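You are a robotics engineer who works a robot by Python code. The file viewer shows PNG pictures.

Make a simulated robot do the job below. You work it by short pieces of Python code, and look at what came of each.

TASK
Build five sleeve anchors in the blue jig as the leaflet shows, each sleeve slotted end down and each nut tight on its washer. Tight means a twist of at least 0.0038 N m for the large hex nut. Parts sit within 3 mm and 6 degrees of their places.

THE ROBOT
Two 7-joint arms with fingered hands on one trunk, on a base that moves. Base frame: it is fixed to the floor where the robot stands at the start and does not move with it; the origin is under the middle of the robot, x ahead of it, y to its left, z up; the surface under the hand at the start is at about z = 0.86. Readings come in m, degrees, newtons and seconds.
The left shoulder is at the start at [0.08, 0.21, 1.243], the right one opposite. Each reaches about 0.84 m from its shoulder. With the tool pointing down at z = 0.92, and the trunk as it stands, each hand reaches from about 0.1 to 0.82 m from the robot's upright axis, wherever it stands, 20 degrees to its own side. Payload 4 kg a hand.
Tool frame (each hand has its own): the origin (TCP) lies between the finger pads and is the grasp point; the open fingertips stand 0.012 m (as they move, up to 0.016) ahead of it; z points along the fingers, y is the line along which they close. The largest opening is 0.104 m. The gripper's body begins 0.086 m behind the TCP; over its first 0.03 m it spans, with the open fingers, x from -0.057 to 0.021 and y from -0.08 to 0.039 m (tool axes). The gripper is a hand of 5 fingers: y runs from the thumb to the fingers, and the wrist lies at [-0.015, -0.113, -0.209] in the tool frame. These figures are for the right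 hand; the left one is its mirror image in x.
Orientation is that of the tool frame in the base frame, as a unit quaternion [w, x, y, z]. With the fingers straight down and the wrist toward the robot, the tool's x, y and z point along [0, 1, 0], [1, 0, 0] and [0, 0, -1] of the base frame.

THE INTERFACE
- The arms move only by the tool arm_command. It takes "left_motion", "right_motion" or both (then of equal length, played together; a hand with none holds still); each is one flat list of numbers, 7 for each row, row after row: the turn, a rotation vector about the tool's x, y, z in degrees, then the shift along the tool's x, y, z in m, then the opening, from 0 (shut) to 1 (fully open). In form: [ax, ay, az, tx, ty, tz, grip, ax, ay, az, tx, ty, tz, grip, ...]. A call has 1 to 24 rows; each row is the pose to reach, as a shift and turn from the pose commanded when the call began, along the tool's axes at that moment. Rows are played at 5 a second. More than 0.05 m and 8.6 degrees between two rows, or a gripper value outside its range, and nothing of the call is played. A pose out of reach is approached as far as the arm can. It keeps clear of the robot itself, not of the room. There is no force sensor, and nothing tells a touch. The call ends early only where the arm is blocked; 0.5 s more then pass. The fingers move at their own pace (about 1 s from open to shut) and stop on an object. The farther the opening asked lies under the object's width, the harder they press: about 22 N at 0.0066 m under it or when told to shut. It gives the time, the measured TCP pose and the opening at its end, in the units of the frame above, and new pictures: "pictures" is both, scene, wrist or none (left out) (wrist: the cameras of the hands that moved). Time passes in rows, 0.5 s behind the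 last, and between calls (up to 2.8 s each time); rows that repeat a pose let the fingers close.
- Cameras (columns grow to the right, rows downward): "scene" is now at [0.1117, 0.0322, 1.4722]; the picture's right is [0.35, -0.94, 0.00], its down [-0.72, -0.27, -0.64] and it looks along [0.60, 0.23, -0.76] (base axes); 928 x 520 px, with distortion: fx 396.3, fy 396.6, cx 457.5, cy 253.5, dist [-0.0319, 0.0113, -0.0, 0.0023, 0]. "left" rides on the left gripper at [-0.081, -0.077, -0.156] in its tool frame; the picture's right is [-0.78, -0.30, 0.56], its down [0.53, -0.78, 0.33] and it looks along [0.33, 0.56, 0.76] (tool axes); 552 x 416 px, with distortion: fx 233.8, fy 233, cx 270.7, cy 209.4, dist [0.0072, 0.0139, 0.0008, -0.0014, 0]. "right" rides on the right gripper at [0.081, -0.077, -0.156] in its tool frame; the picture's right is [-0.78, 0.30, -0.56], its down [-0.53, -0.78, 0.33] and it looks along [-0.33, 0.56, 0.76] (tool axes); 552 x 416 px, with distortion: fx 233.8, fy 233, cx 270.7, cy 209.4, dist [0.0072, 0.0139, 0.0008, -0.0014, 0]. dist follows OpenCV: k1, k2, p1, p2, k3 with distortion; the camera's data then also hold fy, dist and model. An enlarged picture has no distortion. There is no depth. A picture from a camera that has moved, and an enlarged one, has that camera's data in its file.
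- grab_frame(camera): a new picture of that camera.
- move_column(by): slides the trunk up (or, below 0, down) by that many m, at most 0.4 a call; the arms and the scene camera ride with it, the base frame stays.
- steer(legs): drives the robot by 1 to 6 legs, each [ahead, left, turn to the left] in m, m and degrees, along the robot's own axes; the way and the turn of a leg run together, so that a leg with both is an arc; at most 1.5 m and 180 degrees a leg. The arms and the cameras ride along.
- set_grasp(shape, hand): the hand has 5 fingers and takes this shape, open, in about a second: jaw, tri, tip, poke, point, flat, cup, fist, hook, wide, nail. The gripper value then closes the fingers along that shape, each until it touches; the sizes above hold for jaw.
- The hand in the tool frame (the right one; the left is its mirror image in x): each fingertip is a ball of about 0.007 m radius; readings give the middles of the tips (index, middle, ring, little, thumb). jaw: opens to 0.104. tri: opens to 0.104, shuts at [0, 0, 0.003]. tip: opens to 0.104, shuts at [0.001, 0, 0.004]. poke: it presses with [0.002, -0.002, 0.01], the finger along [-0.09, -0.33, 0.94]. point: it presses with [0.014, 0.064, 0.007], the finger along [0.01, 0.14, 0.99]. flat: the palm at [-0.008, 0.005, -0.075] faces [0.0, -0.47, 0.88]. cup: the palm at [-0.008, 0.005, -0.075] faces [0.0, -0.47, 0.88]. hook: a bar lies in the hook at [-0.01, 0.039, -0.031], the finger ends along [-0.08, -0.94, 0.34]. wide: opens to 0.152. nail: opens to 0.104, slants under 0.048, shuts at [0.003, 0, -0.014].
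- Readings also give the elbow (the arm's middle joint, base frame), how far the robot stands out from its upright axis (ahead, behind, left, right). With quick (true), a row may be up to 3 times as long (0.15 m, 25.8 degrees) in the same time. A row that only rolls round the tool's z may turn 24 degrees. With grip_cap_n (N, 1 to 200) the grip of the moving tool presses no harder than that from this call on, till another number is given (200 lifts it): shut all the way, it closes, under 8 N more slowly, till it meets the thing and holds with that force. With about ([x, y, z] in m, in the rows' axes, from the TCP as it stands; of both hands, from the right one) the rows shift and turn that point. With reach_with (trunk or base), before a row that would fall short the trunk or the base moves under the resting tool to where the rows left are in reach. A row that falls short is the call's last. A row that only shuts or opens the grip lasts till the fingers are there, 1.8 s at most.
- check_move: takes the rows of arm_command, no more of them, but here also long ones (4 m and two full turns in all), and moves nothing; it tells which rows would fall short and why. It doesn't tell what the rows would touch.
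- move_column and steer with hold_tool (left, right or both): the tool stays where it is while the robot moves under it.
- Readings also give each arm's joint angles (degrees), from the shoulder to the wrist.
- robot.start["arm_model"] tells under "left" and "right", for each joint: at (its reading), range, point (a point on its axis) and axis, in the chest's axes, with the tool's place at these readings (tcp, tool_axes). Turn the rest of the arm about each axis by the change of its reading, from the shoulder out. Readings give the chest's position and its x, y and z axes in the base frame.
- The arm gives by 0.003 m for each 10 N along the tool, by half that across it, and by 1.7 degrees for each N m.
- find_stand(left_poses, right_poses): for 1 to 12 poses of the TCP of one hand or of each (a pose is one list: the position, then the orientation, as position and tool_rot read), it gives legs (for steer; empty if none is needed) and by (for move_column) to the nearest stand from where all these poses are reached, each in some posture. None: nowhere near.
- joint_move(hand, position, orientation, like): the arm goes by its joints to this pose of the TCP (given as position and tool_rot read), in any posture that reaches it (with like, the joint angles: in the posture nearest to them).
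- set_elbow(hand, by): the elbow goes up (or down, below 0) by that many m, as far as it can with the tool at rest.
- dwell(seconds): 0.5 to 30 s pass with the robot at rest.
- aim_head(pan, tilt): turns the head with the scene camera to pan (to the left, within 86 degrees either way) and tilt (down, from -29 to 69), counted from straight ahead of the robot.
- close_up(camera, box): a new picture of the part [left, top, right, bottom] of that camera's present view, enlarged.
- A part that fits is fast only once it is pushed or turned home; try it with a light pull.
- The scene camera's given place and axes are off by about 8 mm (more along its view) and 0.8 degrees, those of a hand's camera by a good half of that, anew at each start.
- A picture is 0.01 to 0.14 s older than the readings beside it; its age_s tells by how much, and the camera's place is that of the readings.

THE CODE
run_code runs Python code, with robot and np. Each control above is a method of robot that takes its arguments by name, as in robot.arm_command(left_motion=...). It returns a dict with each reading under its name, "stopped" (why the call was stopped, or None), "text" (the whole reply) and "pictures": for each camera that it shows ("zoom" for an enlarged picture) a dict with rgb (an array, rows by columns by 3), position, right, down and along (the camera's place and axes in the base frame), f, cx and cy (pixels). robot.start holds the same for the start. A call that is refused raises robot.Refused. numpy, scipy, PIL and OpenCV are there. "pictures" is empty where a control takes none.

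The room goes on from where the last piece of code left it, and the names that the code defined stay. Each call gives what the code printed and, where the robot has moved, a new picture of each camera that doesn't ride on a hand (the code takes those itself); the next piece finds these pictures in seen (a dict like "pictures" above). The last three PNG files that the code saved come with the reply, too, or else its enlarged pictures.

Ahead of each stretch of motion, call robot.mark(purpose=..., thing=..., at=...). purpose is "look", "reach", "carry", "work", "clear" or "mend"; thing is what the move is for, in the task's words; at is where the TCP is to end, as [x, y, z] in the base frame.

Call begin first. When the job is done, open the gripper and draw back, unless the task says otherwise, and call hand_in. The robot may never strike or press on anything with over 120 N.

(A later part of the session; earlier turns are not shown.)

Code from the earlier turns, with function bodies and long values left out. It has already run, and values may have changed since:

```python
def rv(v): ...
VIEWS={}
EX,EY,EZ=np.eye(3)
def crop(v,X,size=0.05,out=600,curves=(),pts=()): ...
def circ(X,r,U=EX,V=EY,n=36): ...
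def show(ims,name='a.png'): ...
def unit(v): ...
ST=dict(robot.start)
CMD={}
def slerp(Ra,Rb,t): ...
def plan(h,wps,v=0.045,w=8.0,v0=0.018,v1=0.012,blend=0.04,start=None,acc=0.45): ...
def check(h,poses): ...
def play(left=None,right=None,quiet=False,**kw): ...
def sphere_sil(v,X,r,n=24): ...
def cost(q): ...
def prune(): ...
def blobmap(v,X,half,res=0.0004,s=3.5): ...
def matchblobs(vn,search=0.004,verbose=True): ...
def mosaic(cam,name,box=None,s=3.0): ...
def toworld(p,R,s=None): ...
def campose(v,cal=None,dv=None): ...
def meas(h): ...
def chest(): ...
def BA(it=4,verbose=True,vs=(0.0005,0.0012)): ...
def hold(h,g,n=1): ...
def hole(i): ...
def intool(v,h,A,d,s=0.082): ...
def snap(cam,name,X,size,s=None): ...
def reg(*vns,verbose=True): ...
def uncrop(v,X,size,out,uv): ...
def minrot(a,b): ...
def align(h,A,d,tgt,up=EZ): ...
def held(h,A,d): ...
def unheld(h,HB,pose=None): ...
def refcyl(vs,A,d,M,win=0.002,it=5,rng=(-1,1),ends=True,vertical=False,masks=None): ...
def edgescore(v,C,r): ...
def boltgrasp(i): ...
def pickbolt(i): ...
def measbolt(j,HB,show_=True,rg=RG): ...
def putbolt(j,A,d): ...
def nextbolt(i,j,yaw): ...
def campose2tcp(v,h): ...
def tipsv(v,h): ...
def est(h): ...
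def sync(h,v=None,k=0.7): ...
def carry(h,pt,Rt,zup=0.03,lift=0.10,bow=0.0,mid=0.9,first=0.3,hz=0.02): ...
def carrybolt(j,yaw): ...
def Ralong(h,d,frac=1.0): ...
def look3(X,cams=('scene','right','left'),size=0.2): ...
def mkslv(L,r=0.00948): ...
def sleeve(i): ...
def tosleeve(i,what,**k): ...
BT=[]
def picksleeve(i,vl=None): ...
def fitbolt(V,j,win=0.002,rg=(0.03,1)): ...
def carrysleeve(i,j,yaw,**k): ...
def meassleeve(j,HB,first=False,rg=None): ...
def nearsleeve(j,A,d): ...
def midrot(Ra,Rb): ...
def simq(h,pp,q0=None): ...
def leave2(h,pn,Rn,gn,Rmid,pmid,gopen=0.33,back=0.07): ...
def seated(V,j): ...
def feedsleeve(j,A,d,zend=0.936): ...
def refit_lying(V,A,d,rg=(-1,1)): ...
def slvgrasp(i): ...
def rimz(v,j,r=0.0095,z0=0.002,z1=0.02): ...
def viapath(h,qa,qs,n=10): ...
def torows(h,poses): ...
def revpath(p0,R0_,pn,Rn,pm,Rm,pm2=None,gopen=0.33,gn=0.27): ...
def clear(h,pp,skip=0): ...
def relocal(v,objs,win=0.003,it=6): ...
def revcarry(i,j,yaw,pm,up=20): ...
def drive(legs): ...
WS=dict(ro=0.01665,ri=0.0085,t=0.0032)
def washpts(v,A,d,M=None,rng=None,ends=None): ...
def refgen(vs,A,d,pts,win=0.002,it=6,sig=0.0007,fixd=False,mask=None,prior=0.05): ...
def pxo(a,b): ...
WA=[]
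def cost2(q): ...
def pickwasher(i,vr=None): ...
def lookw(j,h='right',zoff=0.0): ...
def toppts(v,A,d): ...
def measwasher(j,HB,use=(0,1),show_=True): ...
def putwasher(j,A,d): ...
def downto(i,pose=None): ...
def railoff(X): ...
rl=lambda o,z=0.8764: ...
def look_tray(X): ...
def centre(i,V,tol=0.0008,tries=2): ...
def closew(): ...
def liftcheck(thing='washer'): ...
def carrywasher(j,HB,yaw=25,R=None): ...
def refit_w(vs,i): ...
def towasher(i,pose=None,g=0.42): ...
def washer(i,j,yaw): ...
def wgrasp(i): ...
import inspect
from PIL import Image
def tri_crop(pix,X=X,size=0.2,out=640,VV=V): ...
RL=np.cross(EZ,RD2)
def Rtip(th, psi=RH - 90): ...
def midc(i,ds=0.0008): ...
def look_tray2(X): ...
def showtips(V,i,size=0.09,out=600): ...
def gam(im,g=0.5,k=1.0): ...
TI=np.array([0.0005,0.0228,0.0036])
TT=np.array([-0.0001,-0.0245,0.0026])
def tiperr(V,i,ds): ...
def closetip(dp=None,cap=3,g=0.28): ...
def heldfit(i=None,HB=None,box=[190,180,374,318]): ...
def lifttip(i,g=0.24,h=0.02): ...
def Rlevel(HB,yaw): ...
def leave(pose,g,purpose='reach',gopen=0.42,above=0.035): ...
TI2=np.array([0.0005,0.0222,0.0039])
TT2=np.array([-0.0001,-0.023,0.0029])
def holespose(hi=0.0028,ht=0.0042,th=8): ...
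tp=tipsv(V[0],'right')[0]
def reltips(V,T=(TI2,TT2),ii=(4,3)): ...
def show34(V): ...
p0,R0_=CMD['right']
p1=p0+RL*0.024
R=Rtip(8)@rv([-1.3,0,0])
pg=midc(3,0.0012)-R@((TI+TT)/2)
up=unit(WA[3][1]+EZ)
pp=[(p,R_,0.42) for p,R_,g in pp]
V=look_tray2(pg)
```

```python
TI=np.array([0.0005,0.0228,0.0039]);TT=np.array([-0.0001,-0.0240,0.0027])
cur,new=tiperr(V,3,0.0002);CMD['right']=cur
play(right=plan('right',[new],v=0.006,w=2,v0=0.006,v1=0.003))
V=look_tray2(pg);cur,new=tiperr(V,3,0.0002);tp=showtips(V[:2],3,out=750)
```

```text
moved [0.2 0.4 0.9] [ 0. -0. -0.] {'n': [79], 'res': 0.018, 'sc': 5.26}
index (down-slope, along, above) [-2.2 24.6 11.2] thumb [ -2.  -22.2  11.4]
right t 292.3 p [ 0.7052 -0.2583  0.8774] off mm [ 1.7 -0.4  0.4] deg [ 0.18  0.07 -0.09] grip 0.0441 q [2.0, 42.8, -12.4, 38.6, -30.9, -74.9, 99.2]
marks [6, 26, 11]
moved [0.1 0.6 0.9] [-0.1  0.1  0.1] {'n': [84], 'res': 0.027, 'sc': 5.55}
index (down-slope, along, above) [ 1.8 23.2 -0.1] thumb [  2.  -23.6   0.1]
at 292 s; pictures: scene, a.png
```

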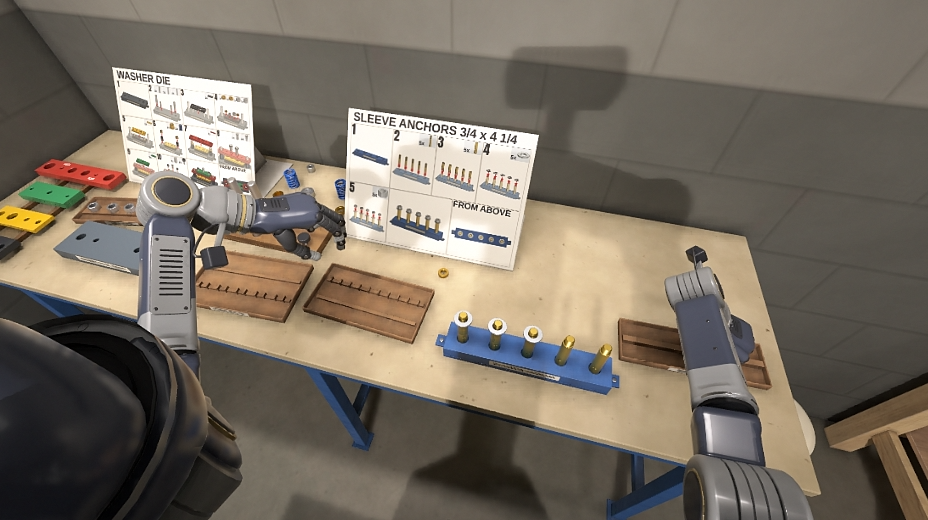

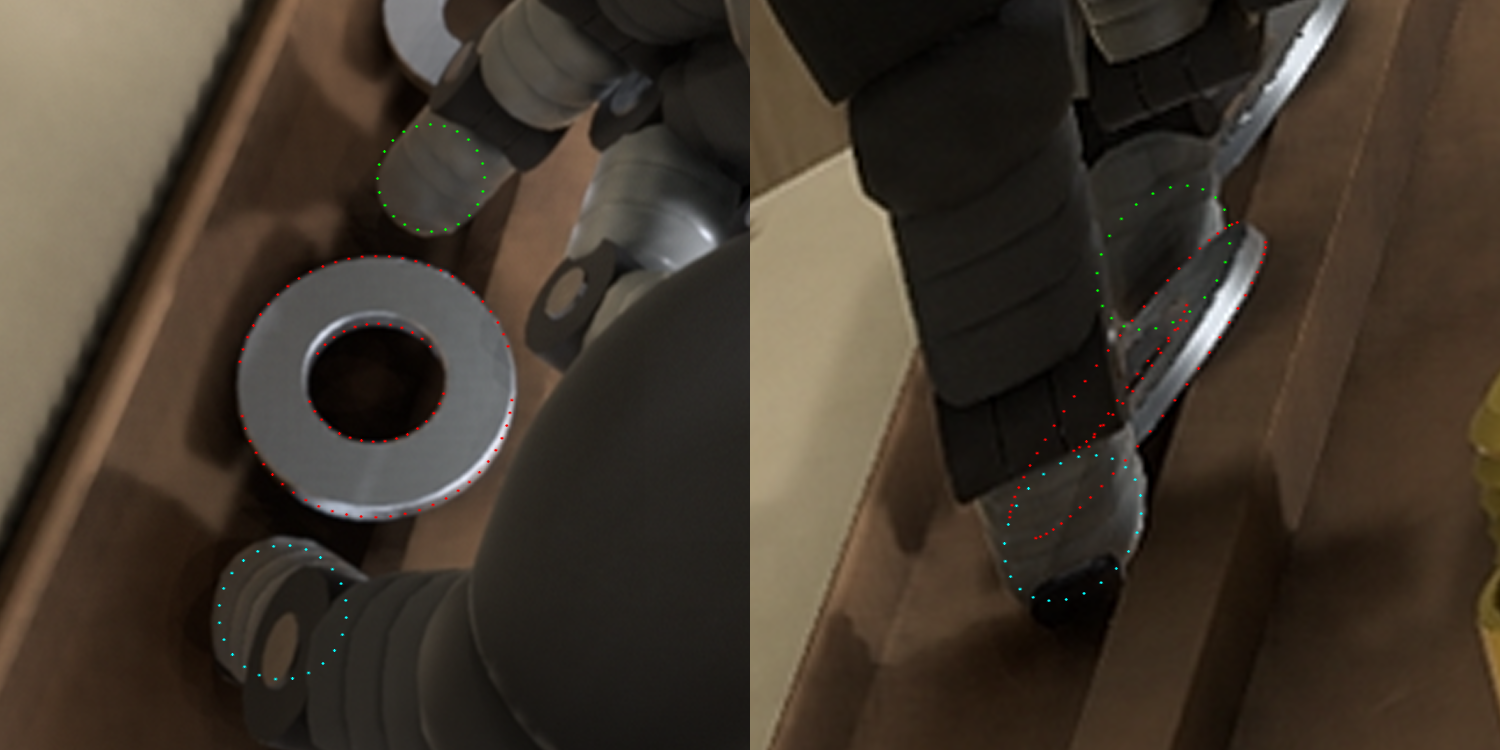

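```python
d=WA[3][1];dn=unit(-EZ+d*d[2])
closetip(-d*0.0007-dn*0.0007,g=0.26)
HB,inf=heldfit(3)
```

```text
right t 293.7 p [ 0.7029 -0.2585  0.8771] off mm [ 0.3 -0.5  0.4] deg [ 0.18  0.07 -0.09] grip 0.0303 q [2.1, 42.4, -12.4, 39.1, -30.9, -75.0, 99.1]
[-0.0001, 0.0215, 0.0039] [0.0001, -0.0233, 0.0036]
width 0.0303 in tool [ 1.8 -0.8  1. ] [ 0.582  0.04  -0.812] normal [0.46  0.042 0.887] {'n': [75], 'res': 0.015, 'sc': 4.92}
at 294 s; pictures: scene, b.png
```

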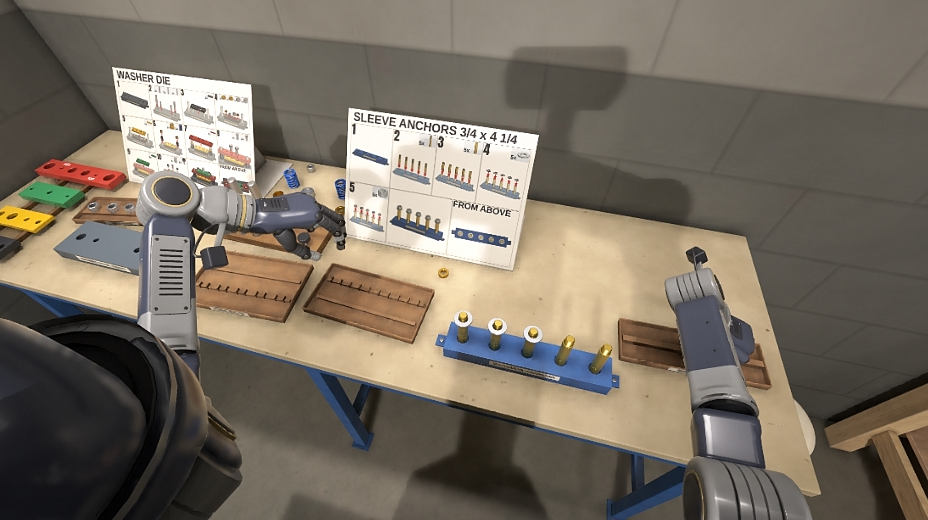

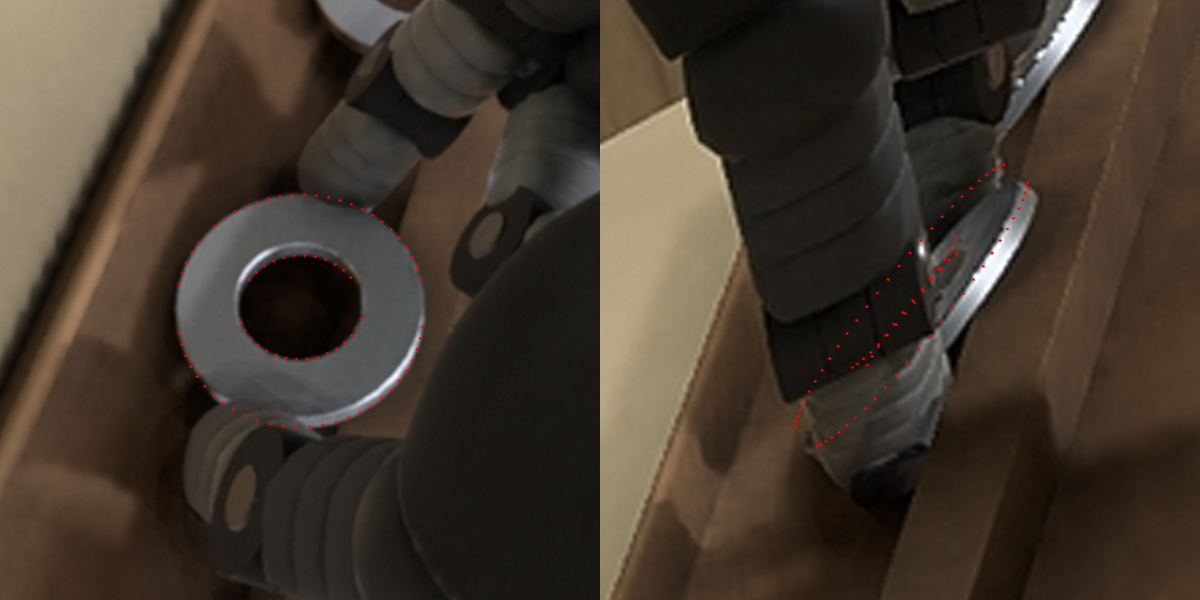

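```python
def lifttip(i,h=0.02):
    p0,R0_=CMD['right'];robot.mark(purpose='carry',thing='washer',at=list(p0+[0,0,h]))
    play(right=plan('right',[(p0+unit(WA[i][1]+EZ)*h,R0_)],v=0.008,v0=0.003,v1=0.008));print(ST['right_fingertips'][0],ST['right_fingertips'][4])
lifttip(3)
HB,inf=heldfit(HB=HB)
def carrypath(j,HB,yaw):
    Rt=Rlevel(HB,yaw);p0,R0_=CMD['right'];pt=BT[j]+[0,0,0.011]-Rt@HB[0];b=p0+(pt-p0)*0.1;b[2]=1.0;c=pt+(p0-pt)*0.25;c[2]=1.03
    return plan('right',[(b,slerp(R0_,Rt,0.3)),(c,slerp(R0_,Rt,0.9)),(pt+[0,0,0.018],Rt),(pt,Rt)],v=0.035,v0=0.014,v1=0.01,blend=0.04,acc=0.4),pt,Rt
for yaw in(-80,-60,-40,-20):
    pp,pt,Rt=carrypath(3,HB,yaw);print(yaw,len(pp),clear('right',pp[:-3]),simq('right',pp)[-1].round())
```

```text
right t 295.0 p [ 0.7084 -0.2562  0.896 ] off mm [ 1.   1.  -0.1] deg [ 0.18  0.07 -0.09] grip 0.0306 q [2.9, 43.3, -14.3, 41.5, -29.1, -77.9, 97.8]
[-0.0004, 0.0207, 0.0039] [0.0008, -0.0231, 0.0016]
width 0.0306 in tool [ 1.  -0.8  1.1] [ 0.581  0.05  -0.812] normal [0.46  0.033 0.887] {'n': [63], 'res': 0.018, 'sc': 3.84}
-80 14 {'bolts': 0.011, 'leaf': 0.386, 'table': 0.055} [ -28.   22.  -26.   83.  -44. -105.  133.]
-60 14 {'bolts': 0.011, 'leaf': 9.0, 'table': 0.055} [-17.  11. -30.  96. -43. -86. 115.]
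-40 14 {'bolts': 0.011, 'leaf': 9.0, 'table': 0.055} [ -7.   2. -28. 104. -33. -65.  90.]
-20 14 {'bolts': 0.011, 'leaf': 9.0, 'table': 0.055} [  3.  -0. -24. 106.  -5. -54.  54.]
at 295 s; pictures: scene, b.png
```

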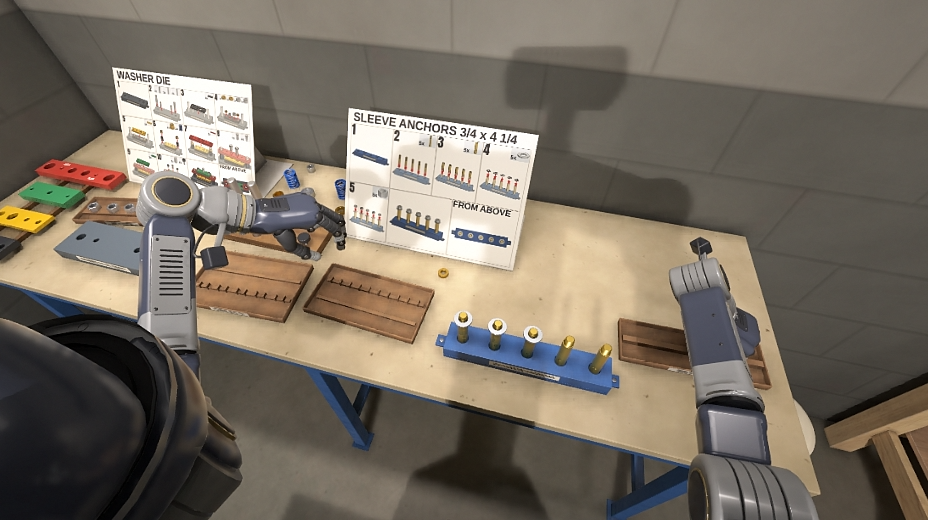

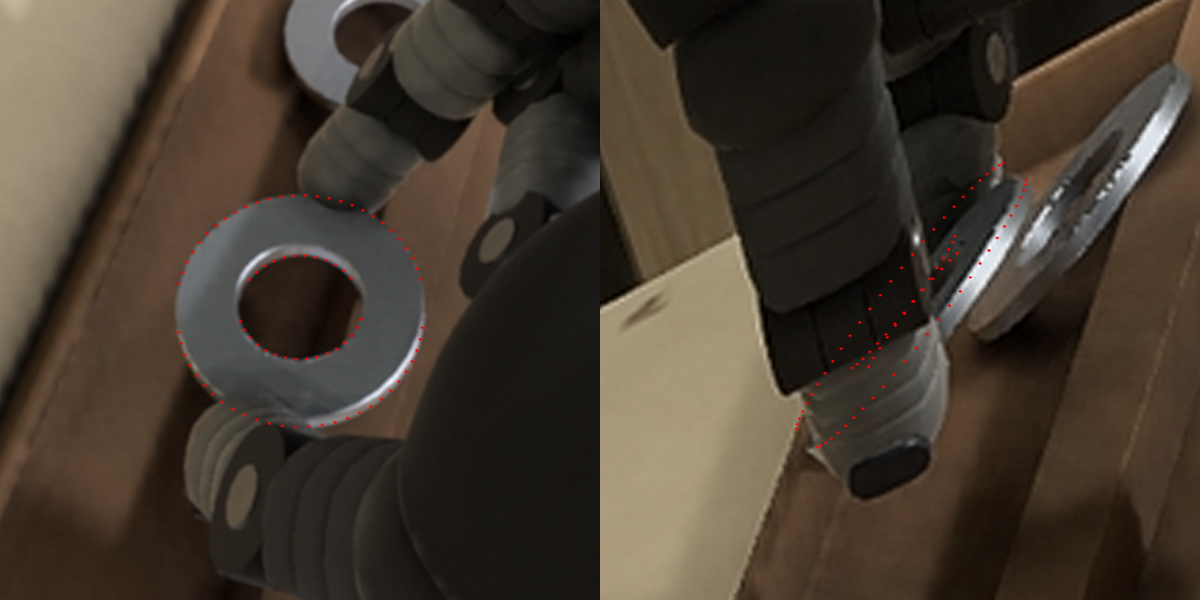

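```python
HB=(np.array([0.0008,-0.0004,0.0022]),unit(np.array([0.585,0.025,-0.81])))
pp,pt,Rt=carrypath(3,HB,-72);txt=check('right',pp);assert txt.startswith('every'),txt
robot.mark(purpose='carry',thing='washer',at=list(pt));play(right=pp)
A,d,V=measwasher(3,HB)
```

```text
right t 298.2 p [0.5607 0.0037 0.9864] off mm [ 0.7 -0.3 -1.8] deg [ 0.   -0.15  0.05] grip 0.0306 q [-23.3, 16.2, -27.6, 90.5, -43.7, -97.0, 125.9]
tilt [0.6 0.7] {'n': [76, 37], 'res': 0.018, 'sc': 2.83} in tool [ 1.1 -0.8  1.6] err [ 0.6  1.1 10.8]
at 298 s; pictures: scene, a.png
```

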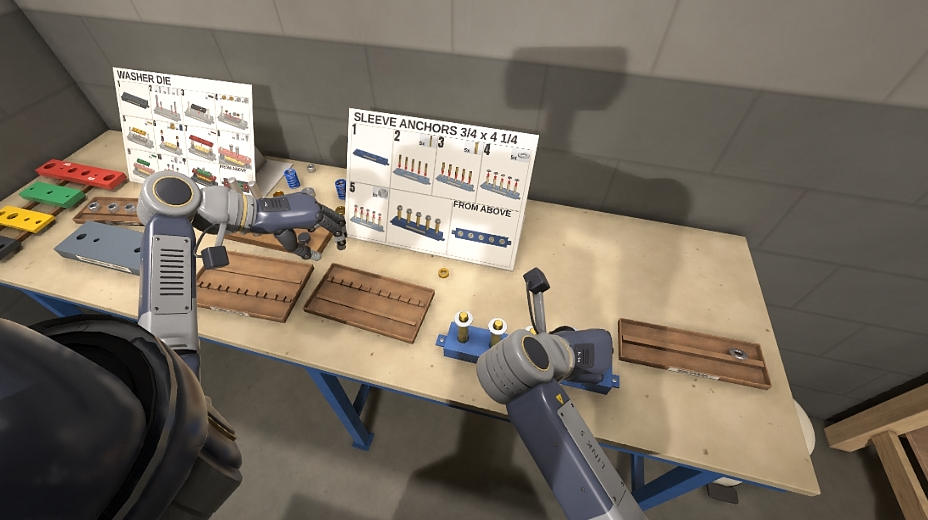

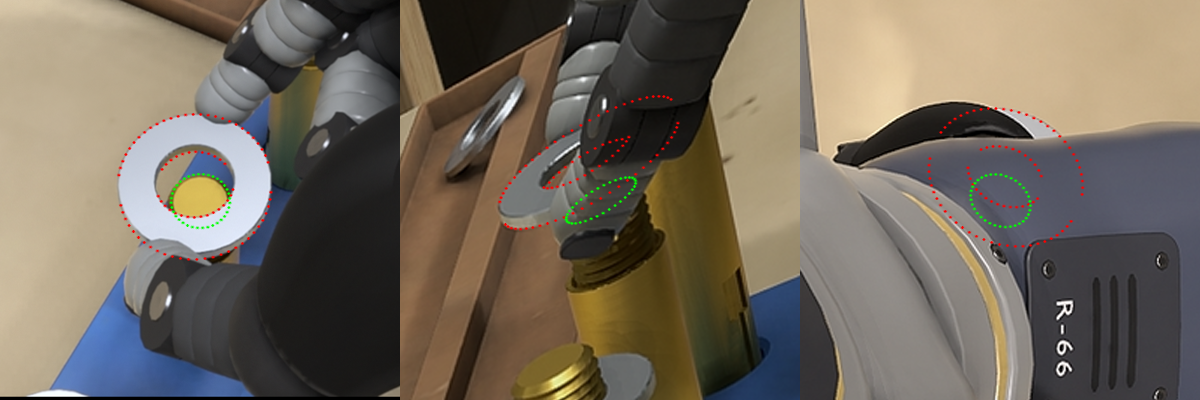

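```python
A,d,V=putwasher(3,A,d)
show([gam(crop(v,BT[3],0.16,700,[washpts(v,A,d)[0],circ(BT[3],0.0066)]),0.7) for v in V[:2]])
```

```text
right t 299.8 p [0.5605 0.0039 0.9697] off mm [0.2 0.3 3.2] deg [-0.01 -0.06 -0.05] grip 0.0288 q [-22.9, 14.3, -27.5, 88.5, -44.2, -93.5, 128.9]
tilt [-0.9  0.5] {'n': [68, 36], 'res': 0.019, 'sc': 2.91} in tool [-0.  -0.4  2.7] err [ 0.6 -0.2 -9.9]
at 300 s; pictures: scene, a.png
```

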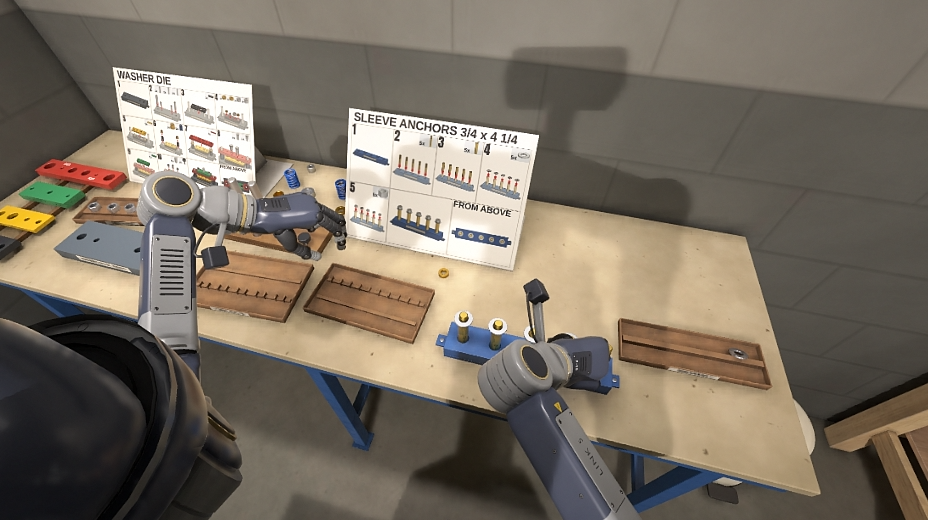

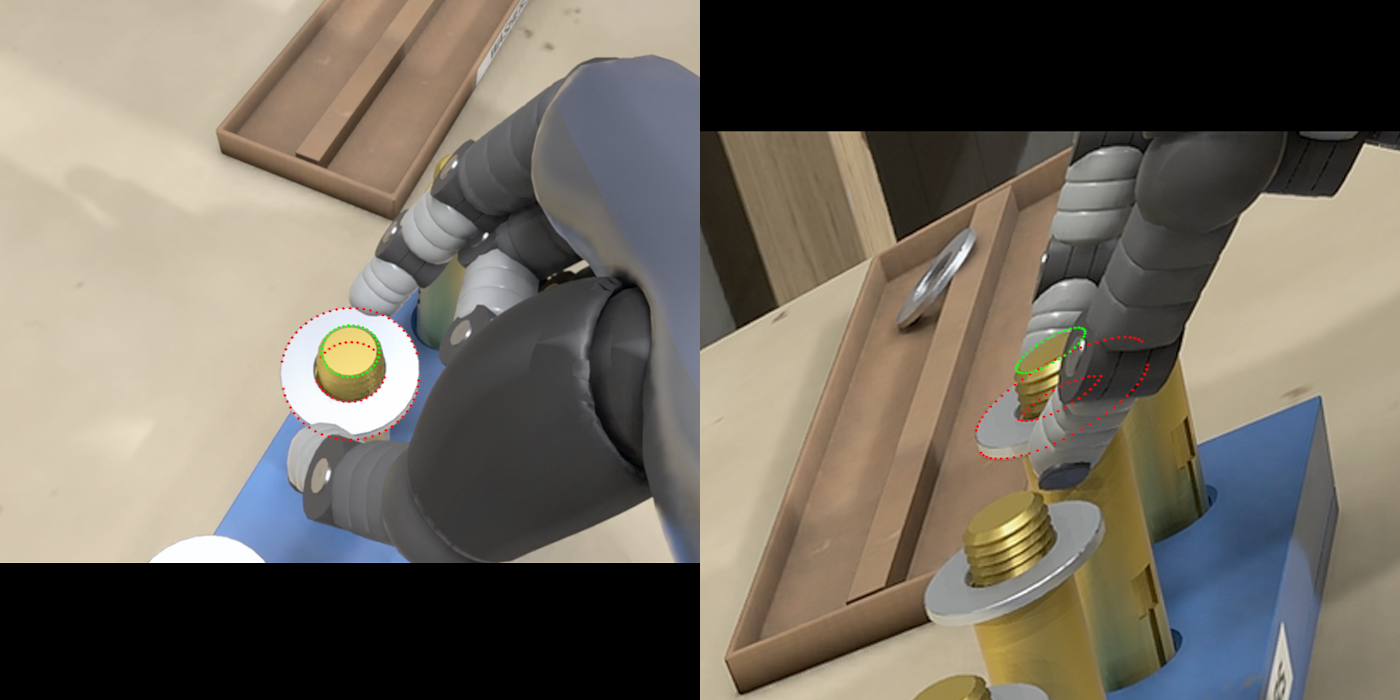

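```python
R=Rtip(10)@rv([-1.3,0,0]);pg=midc(4,0.0002)-R@((TI+TT)/2);up=unit(WA[4][1]+EZ)
leave((pg+up*0.012,R),0.41,gopen=0.37)
V=look_tray2(pg)
def tiperr(V,i,ds,dep=0.0003):
    A,d,inf=refgen(V[:2],*WA[i],washpts,win=0.002,sig=0.0007,fixd=True,prior=0.2)
    print('moved',((A-WA[i][0])*1000).round(1),inf)
    _,p,R=tipsv(V[0],'right');dn=unit(-EZ+d*d[2]);c=A-d*WS['t']/2;al=np.cross(d,dn);al*=np.sign(al@R[:,1])
    B=np.array([dn,al,d]);print('index (down-slope, along, above)',(B@(p+R@TI-c)*1000).round(1),'thumb',(B@(p+R@TT-c)*1000).round(1))
    u=unit(R@(TI-TT));u2=unit(u-d*(u@d));Q=minrot(u,u2);Rn=Q@R;pn=c+dn*ds-d*dep-Rn@((TI+TT)/2)
    return (p,R),(pn,Rn)
cur,new=tiperr(V,4,0.0002);tp=showtips(V[:2],4,out=750)
```

```text
14 {'bolts': 0.037, 'leaf': 9.0, 'table': 0.031} [  8.  44.  -9.  37. -33. -69.  94.]
right t 304.4 p [ 0.7123 -0.319   0.8891] off mm [-2.4 -2.4  1.2] deg [ 0.01  0.09 -0.21] grip 0.0419 q [9.6, 43.0, -12.9, 40.0, -29.8, -70.2, 93.6]
marks [6, 27, 14]
moved [-0.1 -0.1 -0.1] {'n': [78, 52], 'res': 0.017, 'sc': 4.1}
index (down-slope, along, above) [-4.8 24.8 10.4] thumb [ -4.8 -22.   10.4]
at 304 s; pictures: scene, a.png
```

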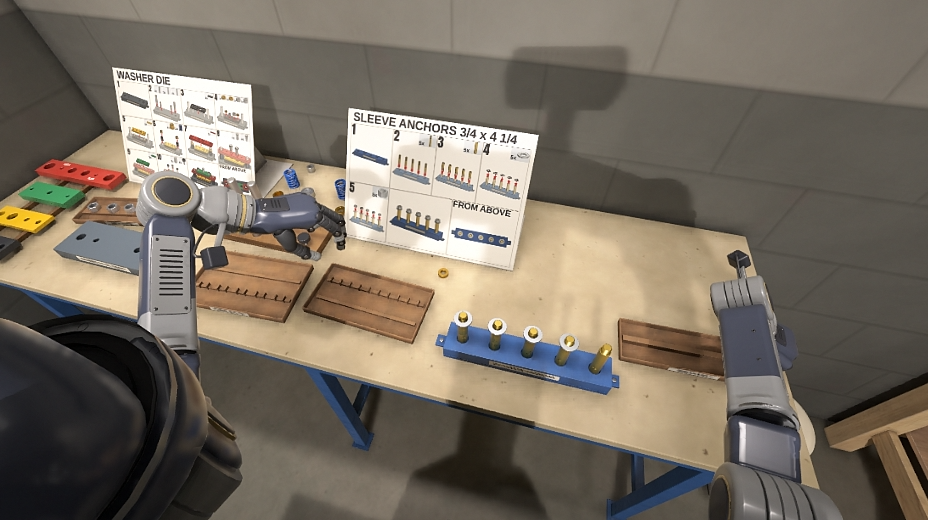

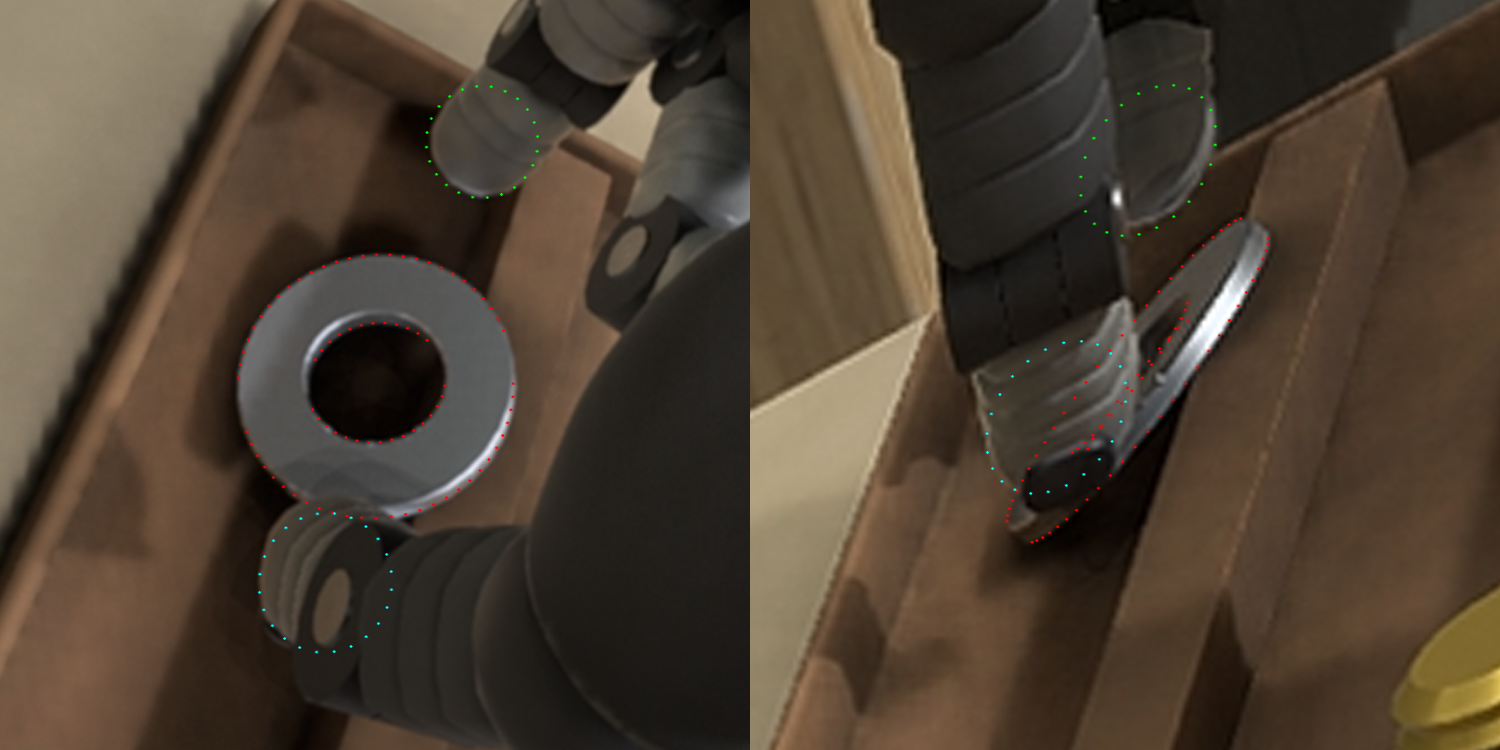

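```python
CMD['right']=cur
play(right=plan('right',[new],v=0.006,w=2,v0=0.006,v1=0.003))
V=look_tray2(pg);cur,new=tiperr(V,4,0.0002);tp=showtips(V[:2],4,out=750)
```

```text
right t 305.2 p [ 0.7129 -0.3168  0.8784] off mm [1.3 0.3 2.4] deg [ 0.07  0.04 -0.02] grip 0.0421 q [9.1, 43.3, -13.1, 37.2, -30.3, -68.3, 95.4]
marks [5, 26, 13]
moved [-0.1 -0.   0. ] {'n': [84, 36], 'res': 0.024, 'sc': 3.92}
index (down-slope, along, above) [ 1.2 22.7  0.6] thumb [  1.2 -24.1   0.6]
at 305 s; pictures: scene, a.png
```

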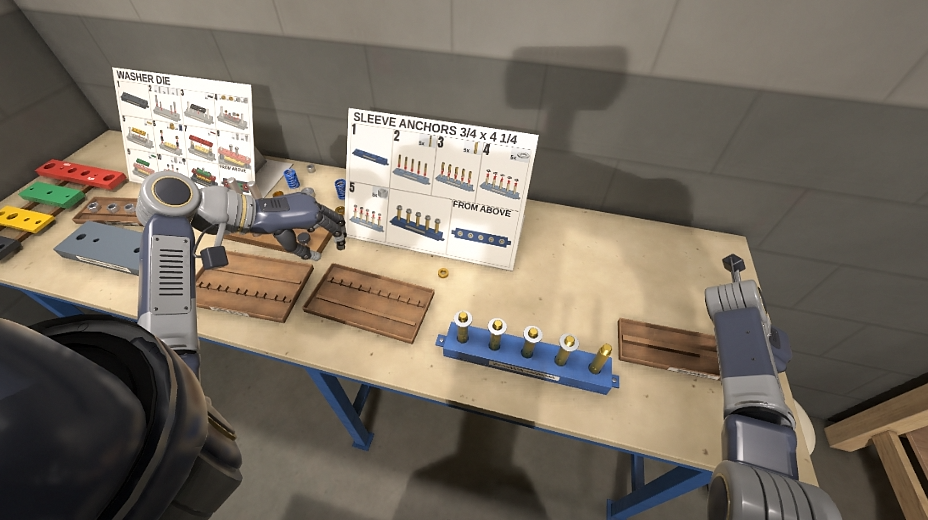

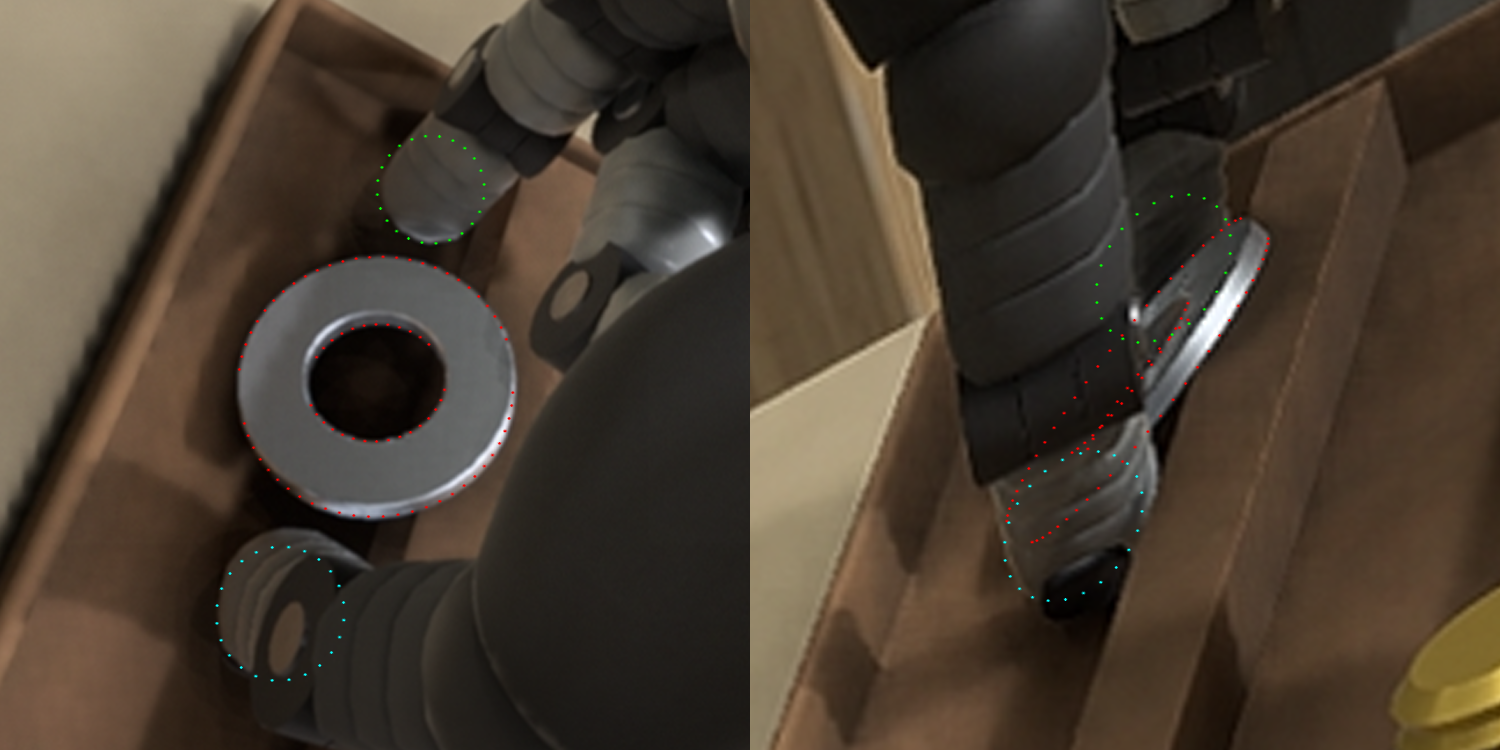

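```python
d=WA[4][1];dn=unit(-EZ+d*d[2])
p0,R0_=CMD['right'];p1=p0-d*0.0006-dn*0.0002
play(right=[(p1,R0_,0.37),(p1,R0_,0.335),(p1,R0_,0.30),(p1,R0_,0.26)],grip_cap_n=3)
HB,inf=heldfit(4)
if inf['sc']>3 and ST['right_grip_width']>0.029 and np.linalg.norm(HB[0]-[0.001,0,0.0015])<0.003:
    lifttip(4);HB,inf=heldfit(HB=HB)
```

```text
right t 306.6 p [ 0.7129 -0.3163  0.877 ] off mm [1.7 0.9 1.5] deg [ 0.07 -0.07  0.1 ] grip 0.0308 q [9.1, 43.3, -13.0, 37.2, -30.2, -68.3, 95.4]
width 0.0308 in tool [0.6 0.  0.3] [ 0.607  0.046 -0.793] normal [0.46  0.038 0.887] {'n': [76], 'res': 0.015, 'sc': 4.79}
right t 307.8 p [ 0.7166 -0.3172  0.8937] off mm [ 0.7 -0.8 -1.2] deg [ 0.07 -0.07  0.1 ] grip 0.0323 q [9.1, 43.9, -12.7, 39.5, -29.8, -70.7, 93.5]
[-0.0002, 0.0218, 0.0024] [-0.0007, -0.0228, 0.0026]
width 0.0323 in tool [ 0.4 -0.2  1.2] [ 0.611  0.035 -0.791] normal [0.462 0.049 0.886] {'n': [67], 'res': 0.016, 'sc': 4.01}
at 308 s; pictures: scene, b.png
```

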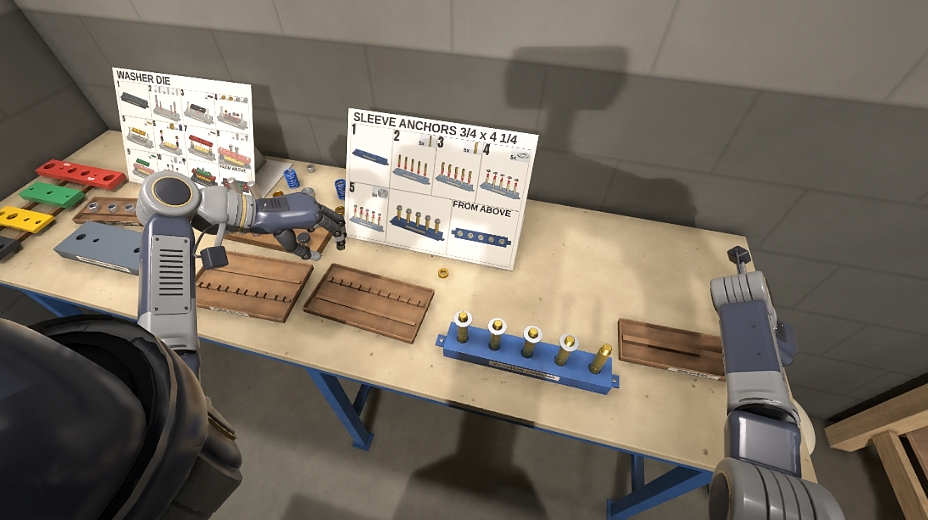

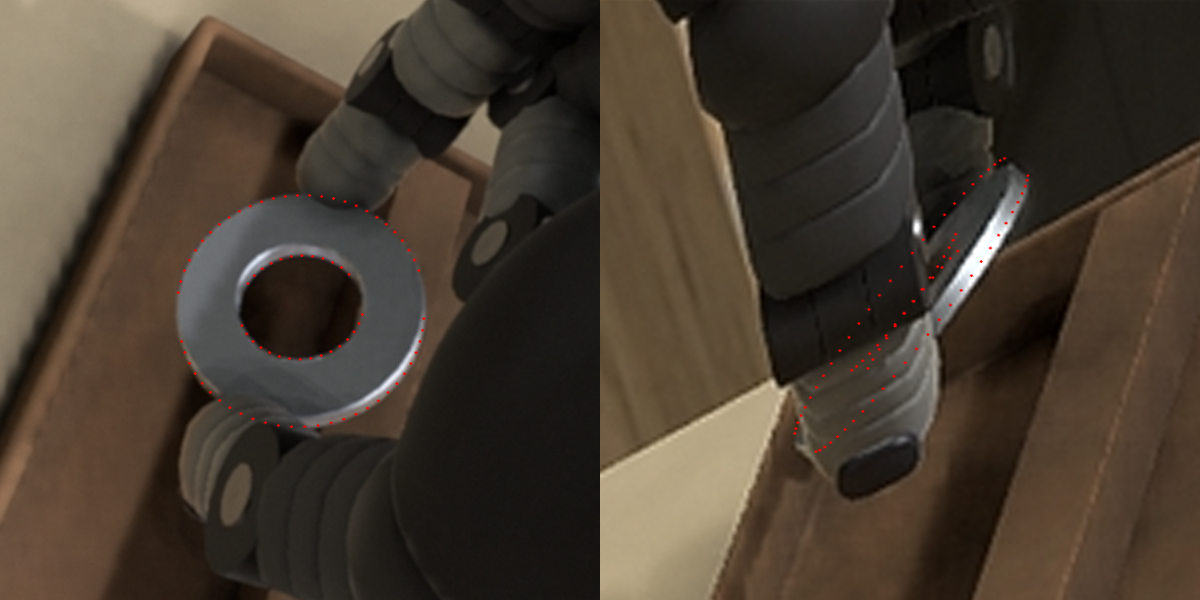

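```python
HB=(np.array([0.0004,-0.0002,0.0018]),unit(np.array([0.613,0.02,-0.79])))
pp,pt,Rt=carrypath(4,HB,-62);txt=check('right',pp);assert txt.startswith('every'),txt
robot.mark(purpose='carry',thing='washer',at=list(pt));play(right=pp)
A,d,V=measwasher(4,HB)
show([gam(crop(v,BT[4],0.1,500,[washpts(v,A,d)[0],circ(BT[4],0.0066)]),0.7) for v in V[:2]])
```

```text
right t 311.2 p [ 0.5678 -0.056   0.9865] off mm [ 0.3  0.9 -1.5] deg [ 0.24  0.16 -0.09] grip 0.0323 q [-9.1, 2.8, -24.8, 102.9, -41.8, -76.4, 108.7]
tilt [-1.3 -0.5] {'n': [72, 36], 'res': 0.028, 'sc': 3.12} in tool [0.2 0.2 1.6] err [0.3 1.1 9.6]
at 311 s; pictures: scene, a.png
```

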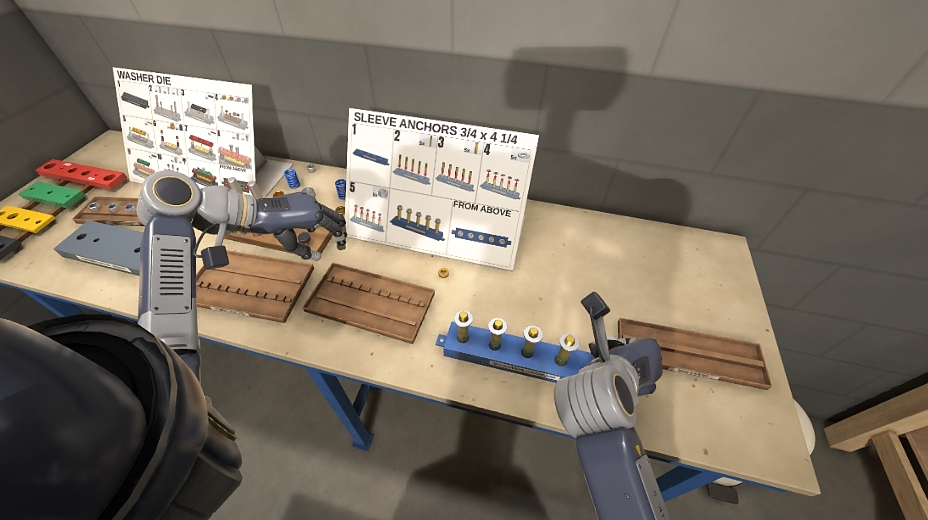

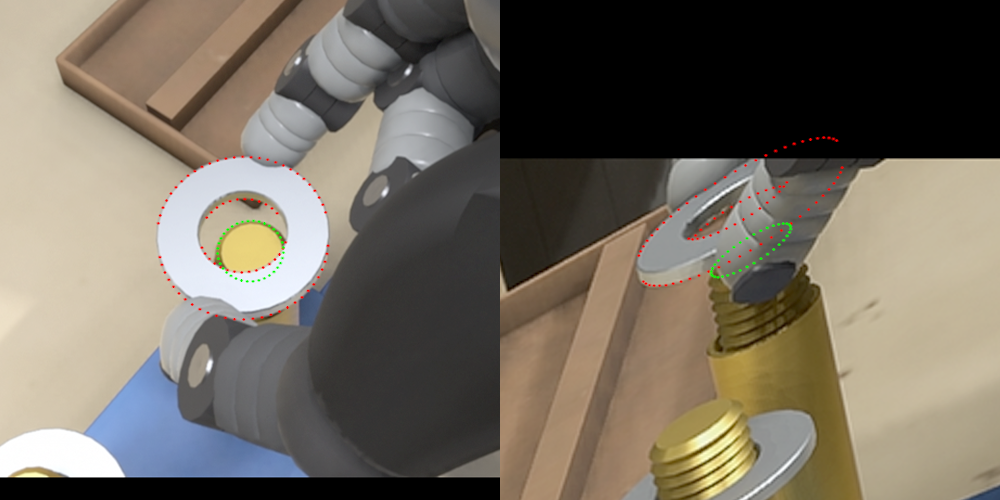

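```python
A,d,V=putwasher(4,A,d)
show([gam(crop(v,BT[4],0.1,500,[washpts(v,A,d)[0],circ(BT[4],0.0066)]),0.7) for v in V[:2]])
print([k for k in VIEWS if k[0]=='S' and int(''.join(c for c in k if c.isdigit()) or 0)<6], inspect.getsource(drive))
```

```text
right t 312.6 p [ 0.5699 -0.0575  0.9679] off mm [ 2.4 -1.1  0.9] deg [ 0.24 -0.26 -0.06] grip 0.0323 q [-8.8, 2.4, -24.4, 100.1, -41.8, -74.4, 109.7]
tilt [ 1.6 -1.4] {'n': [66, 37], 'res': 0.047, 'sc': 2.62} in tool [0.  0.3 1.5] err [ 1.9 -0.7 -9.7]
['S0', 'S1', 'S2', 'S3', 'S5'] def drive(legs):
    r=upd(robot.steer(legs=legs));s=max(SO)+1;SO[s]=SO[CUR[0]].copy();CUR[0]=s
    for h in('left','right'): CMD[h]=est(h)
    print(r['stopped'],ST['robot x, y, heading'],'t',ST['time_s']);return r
at 313 s; pictures: scene, a.png
```

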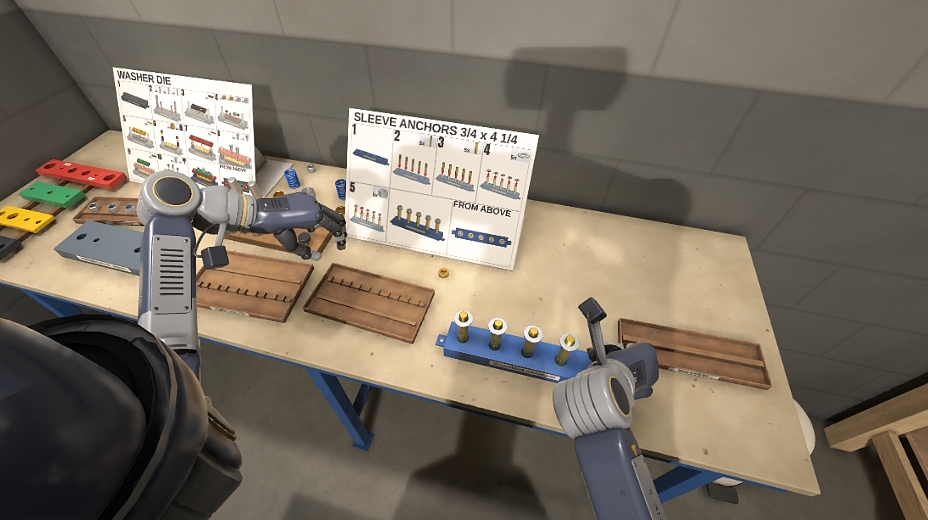

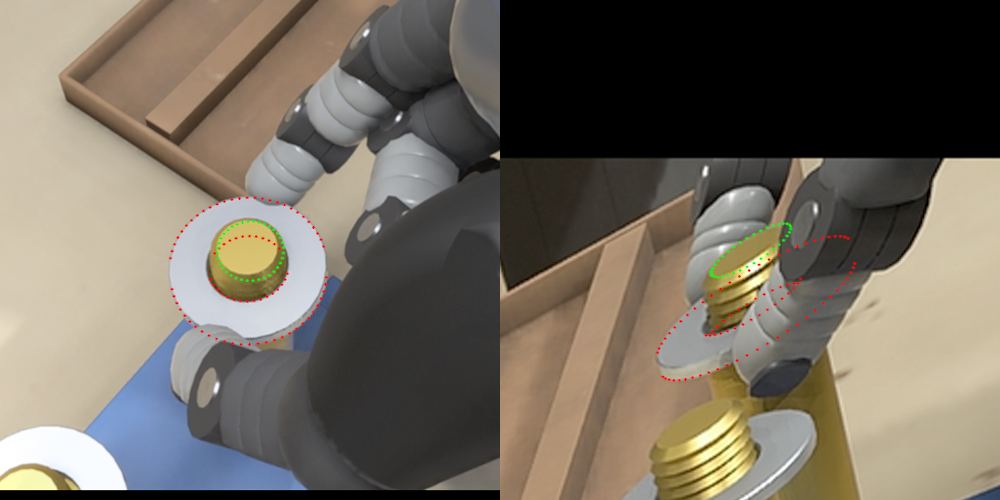

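```python
a=robot.close_up(camera='scene',box=[345,170,520,270])['pictures']['zoom']['rgb']
b=robot.close_up(camera='scene',box=[0,140,190,280])['pictures']['zoom']['rgb']
print(a.shape,b.shape)
Image.fromarray(a).save('a.png');Image.fromarray(b).save('b.png')
X=np.array([0.6,1.15,0.88])
show([crop(VIEWS[k],X,0.7,800) for k in('S3','L3')],'c.png')
print({k:(VIEWS[k]['stand'],campose(VIEWS[k])[1].round(2)) for k in('S2','S3','L3')})
```

```text
(518, 928, 3) (518, 928, 3)
{'S2': (1, array([0.17, 0.16, 1.48])), 'S3': (1, array([0.17, 0.16, 1.48])), 'L3': (1, array([0.63, 0.55, 1.12]))}
at 313 s; pictures: a.png, b.png, c.png
```

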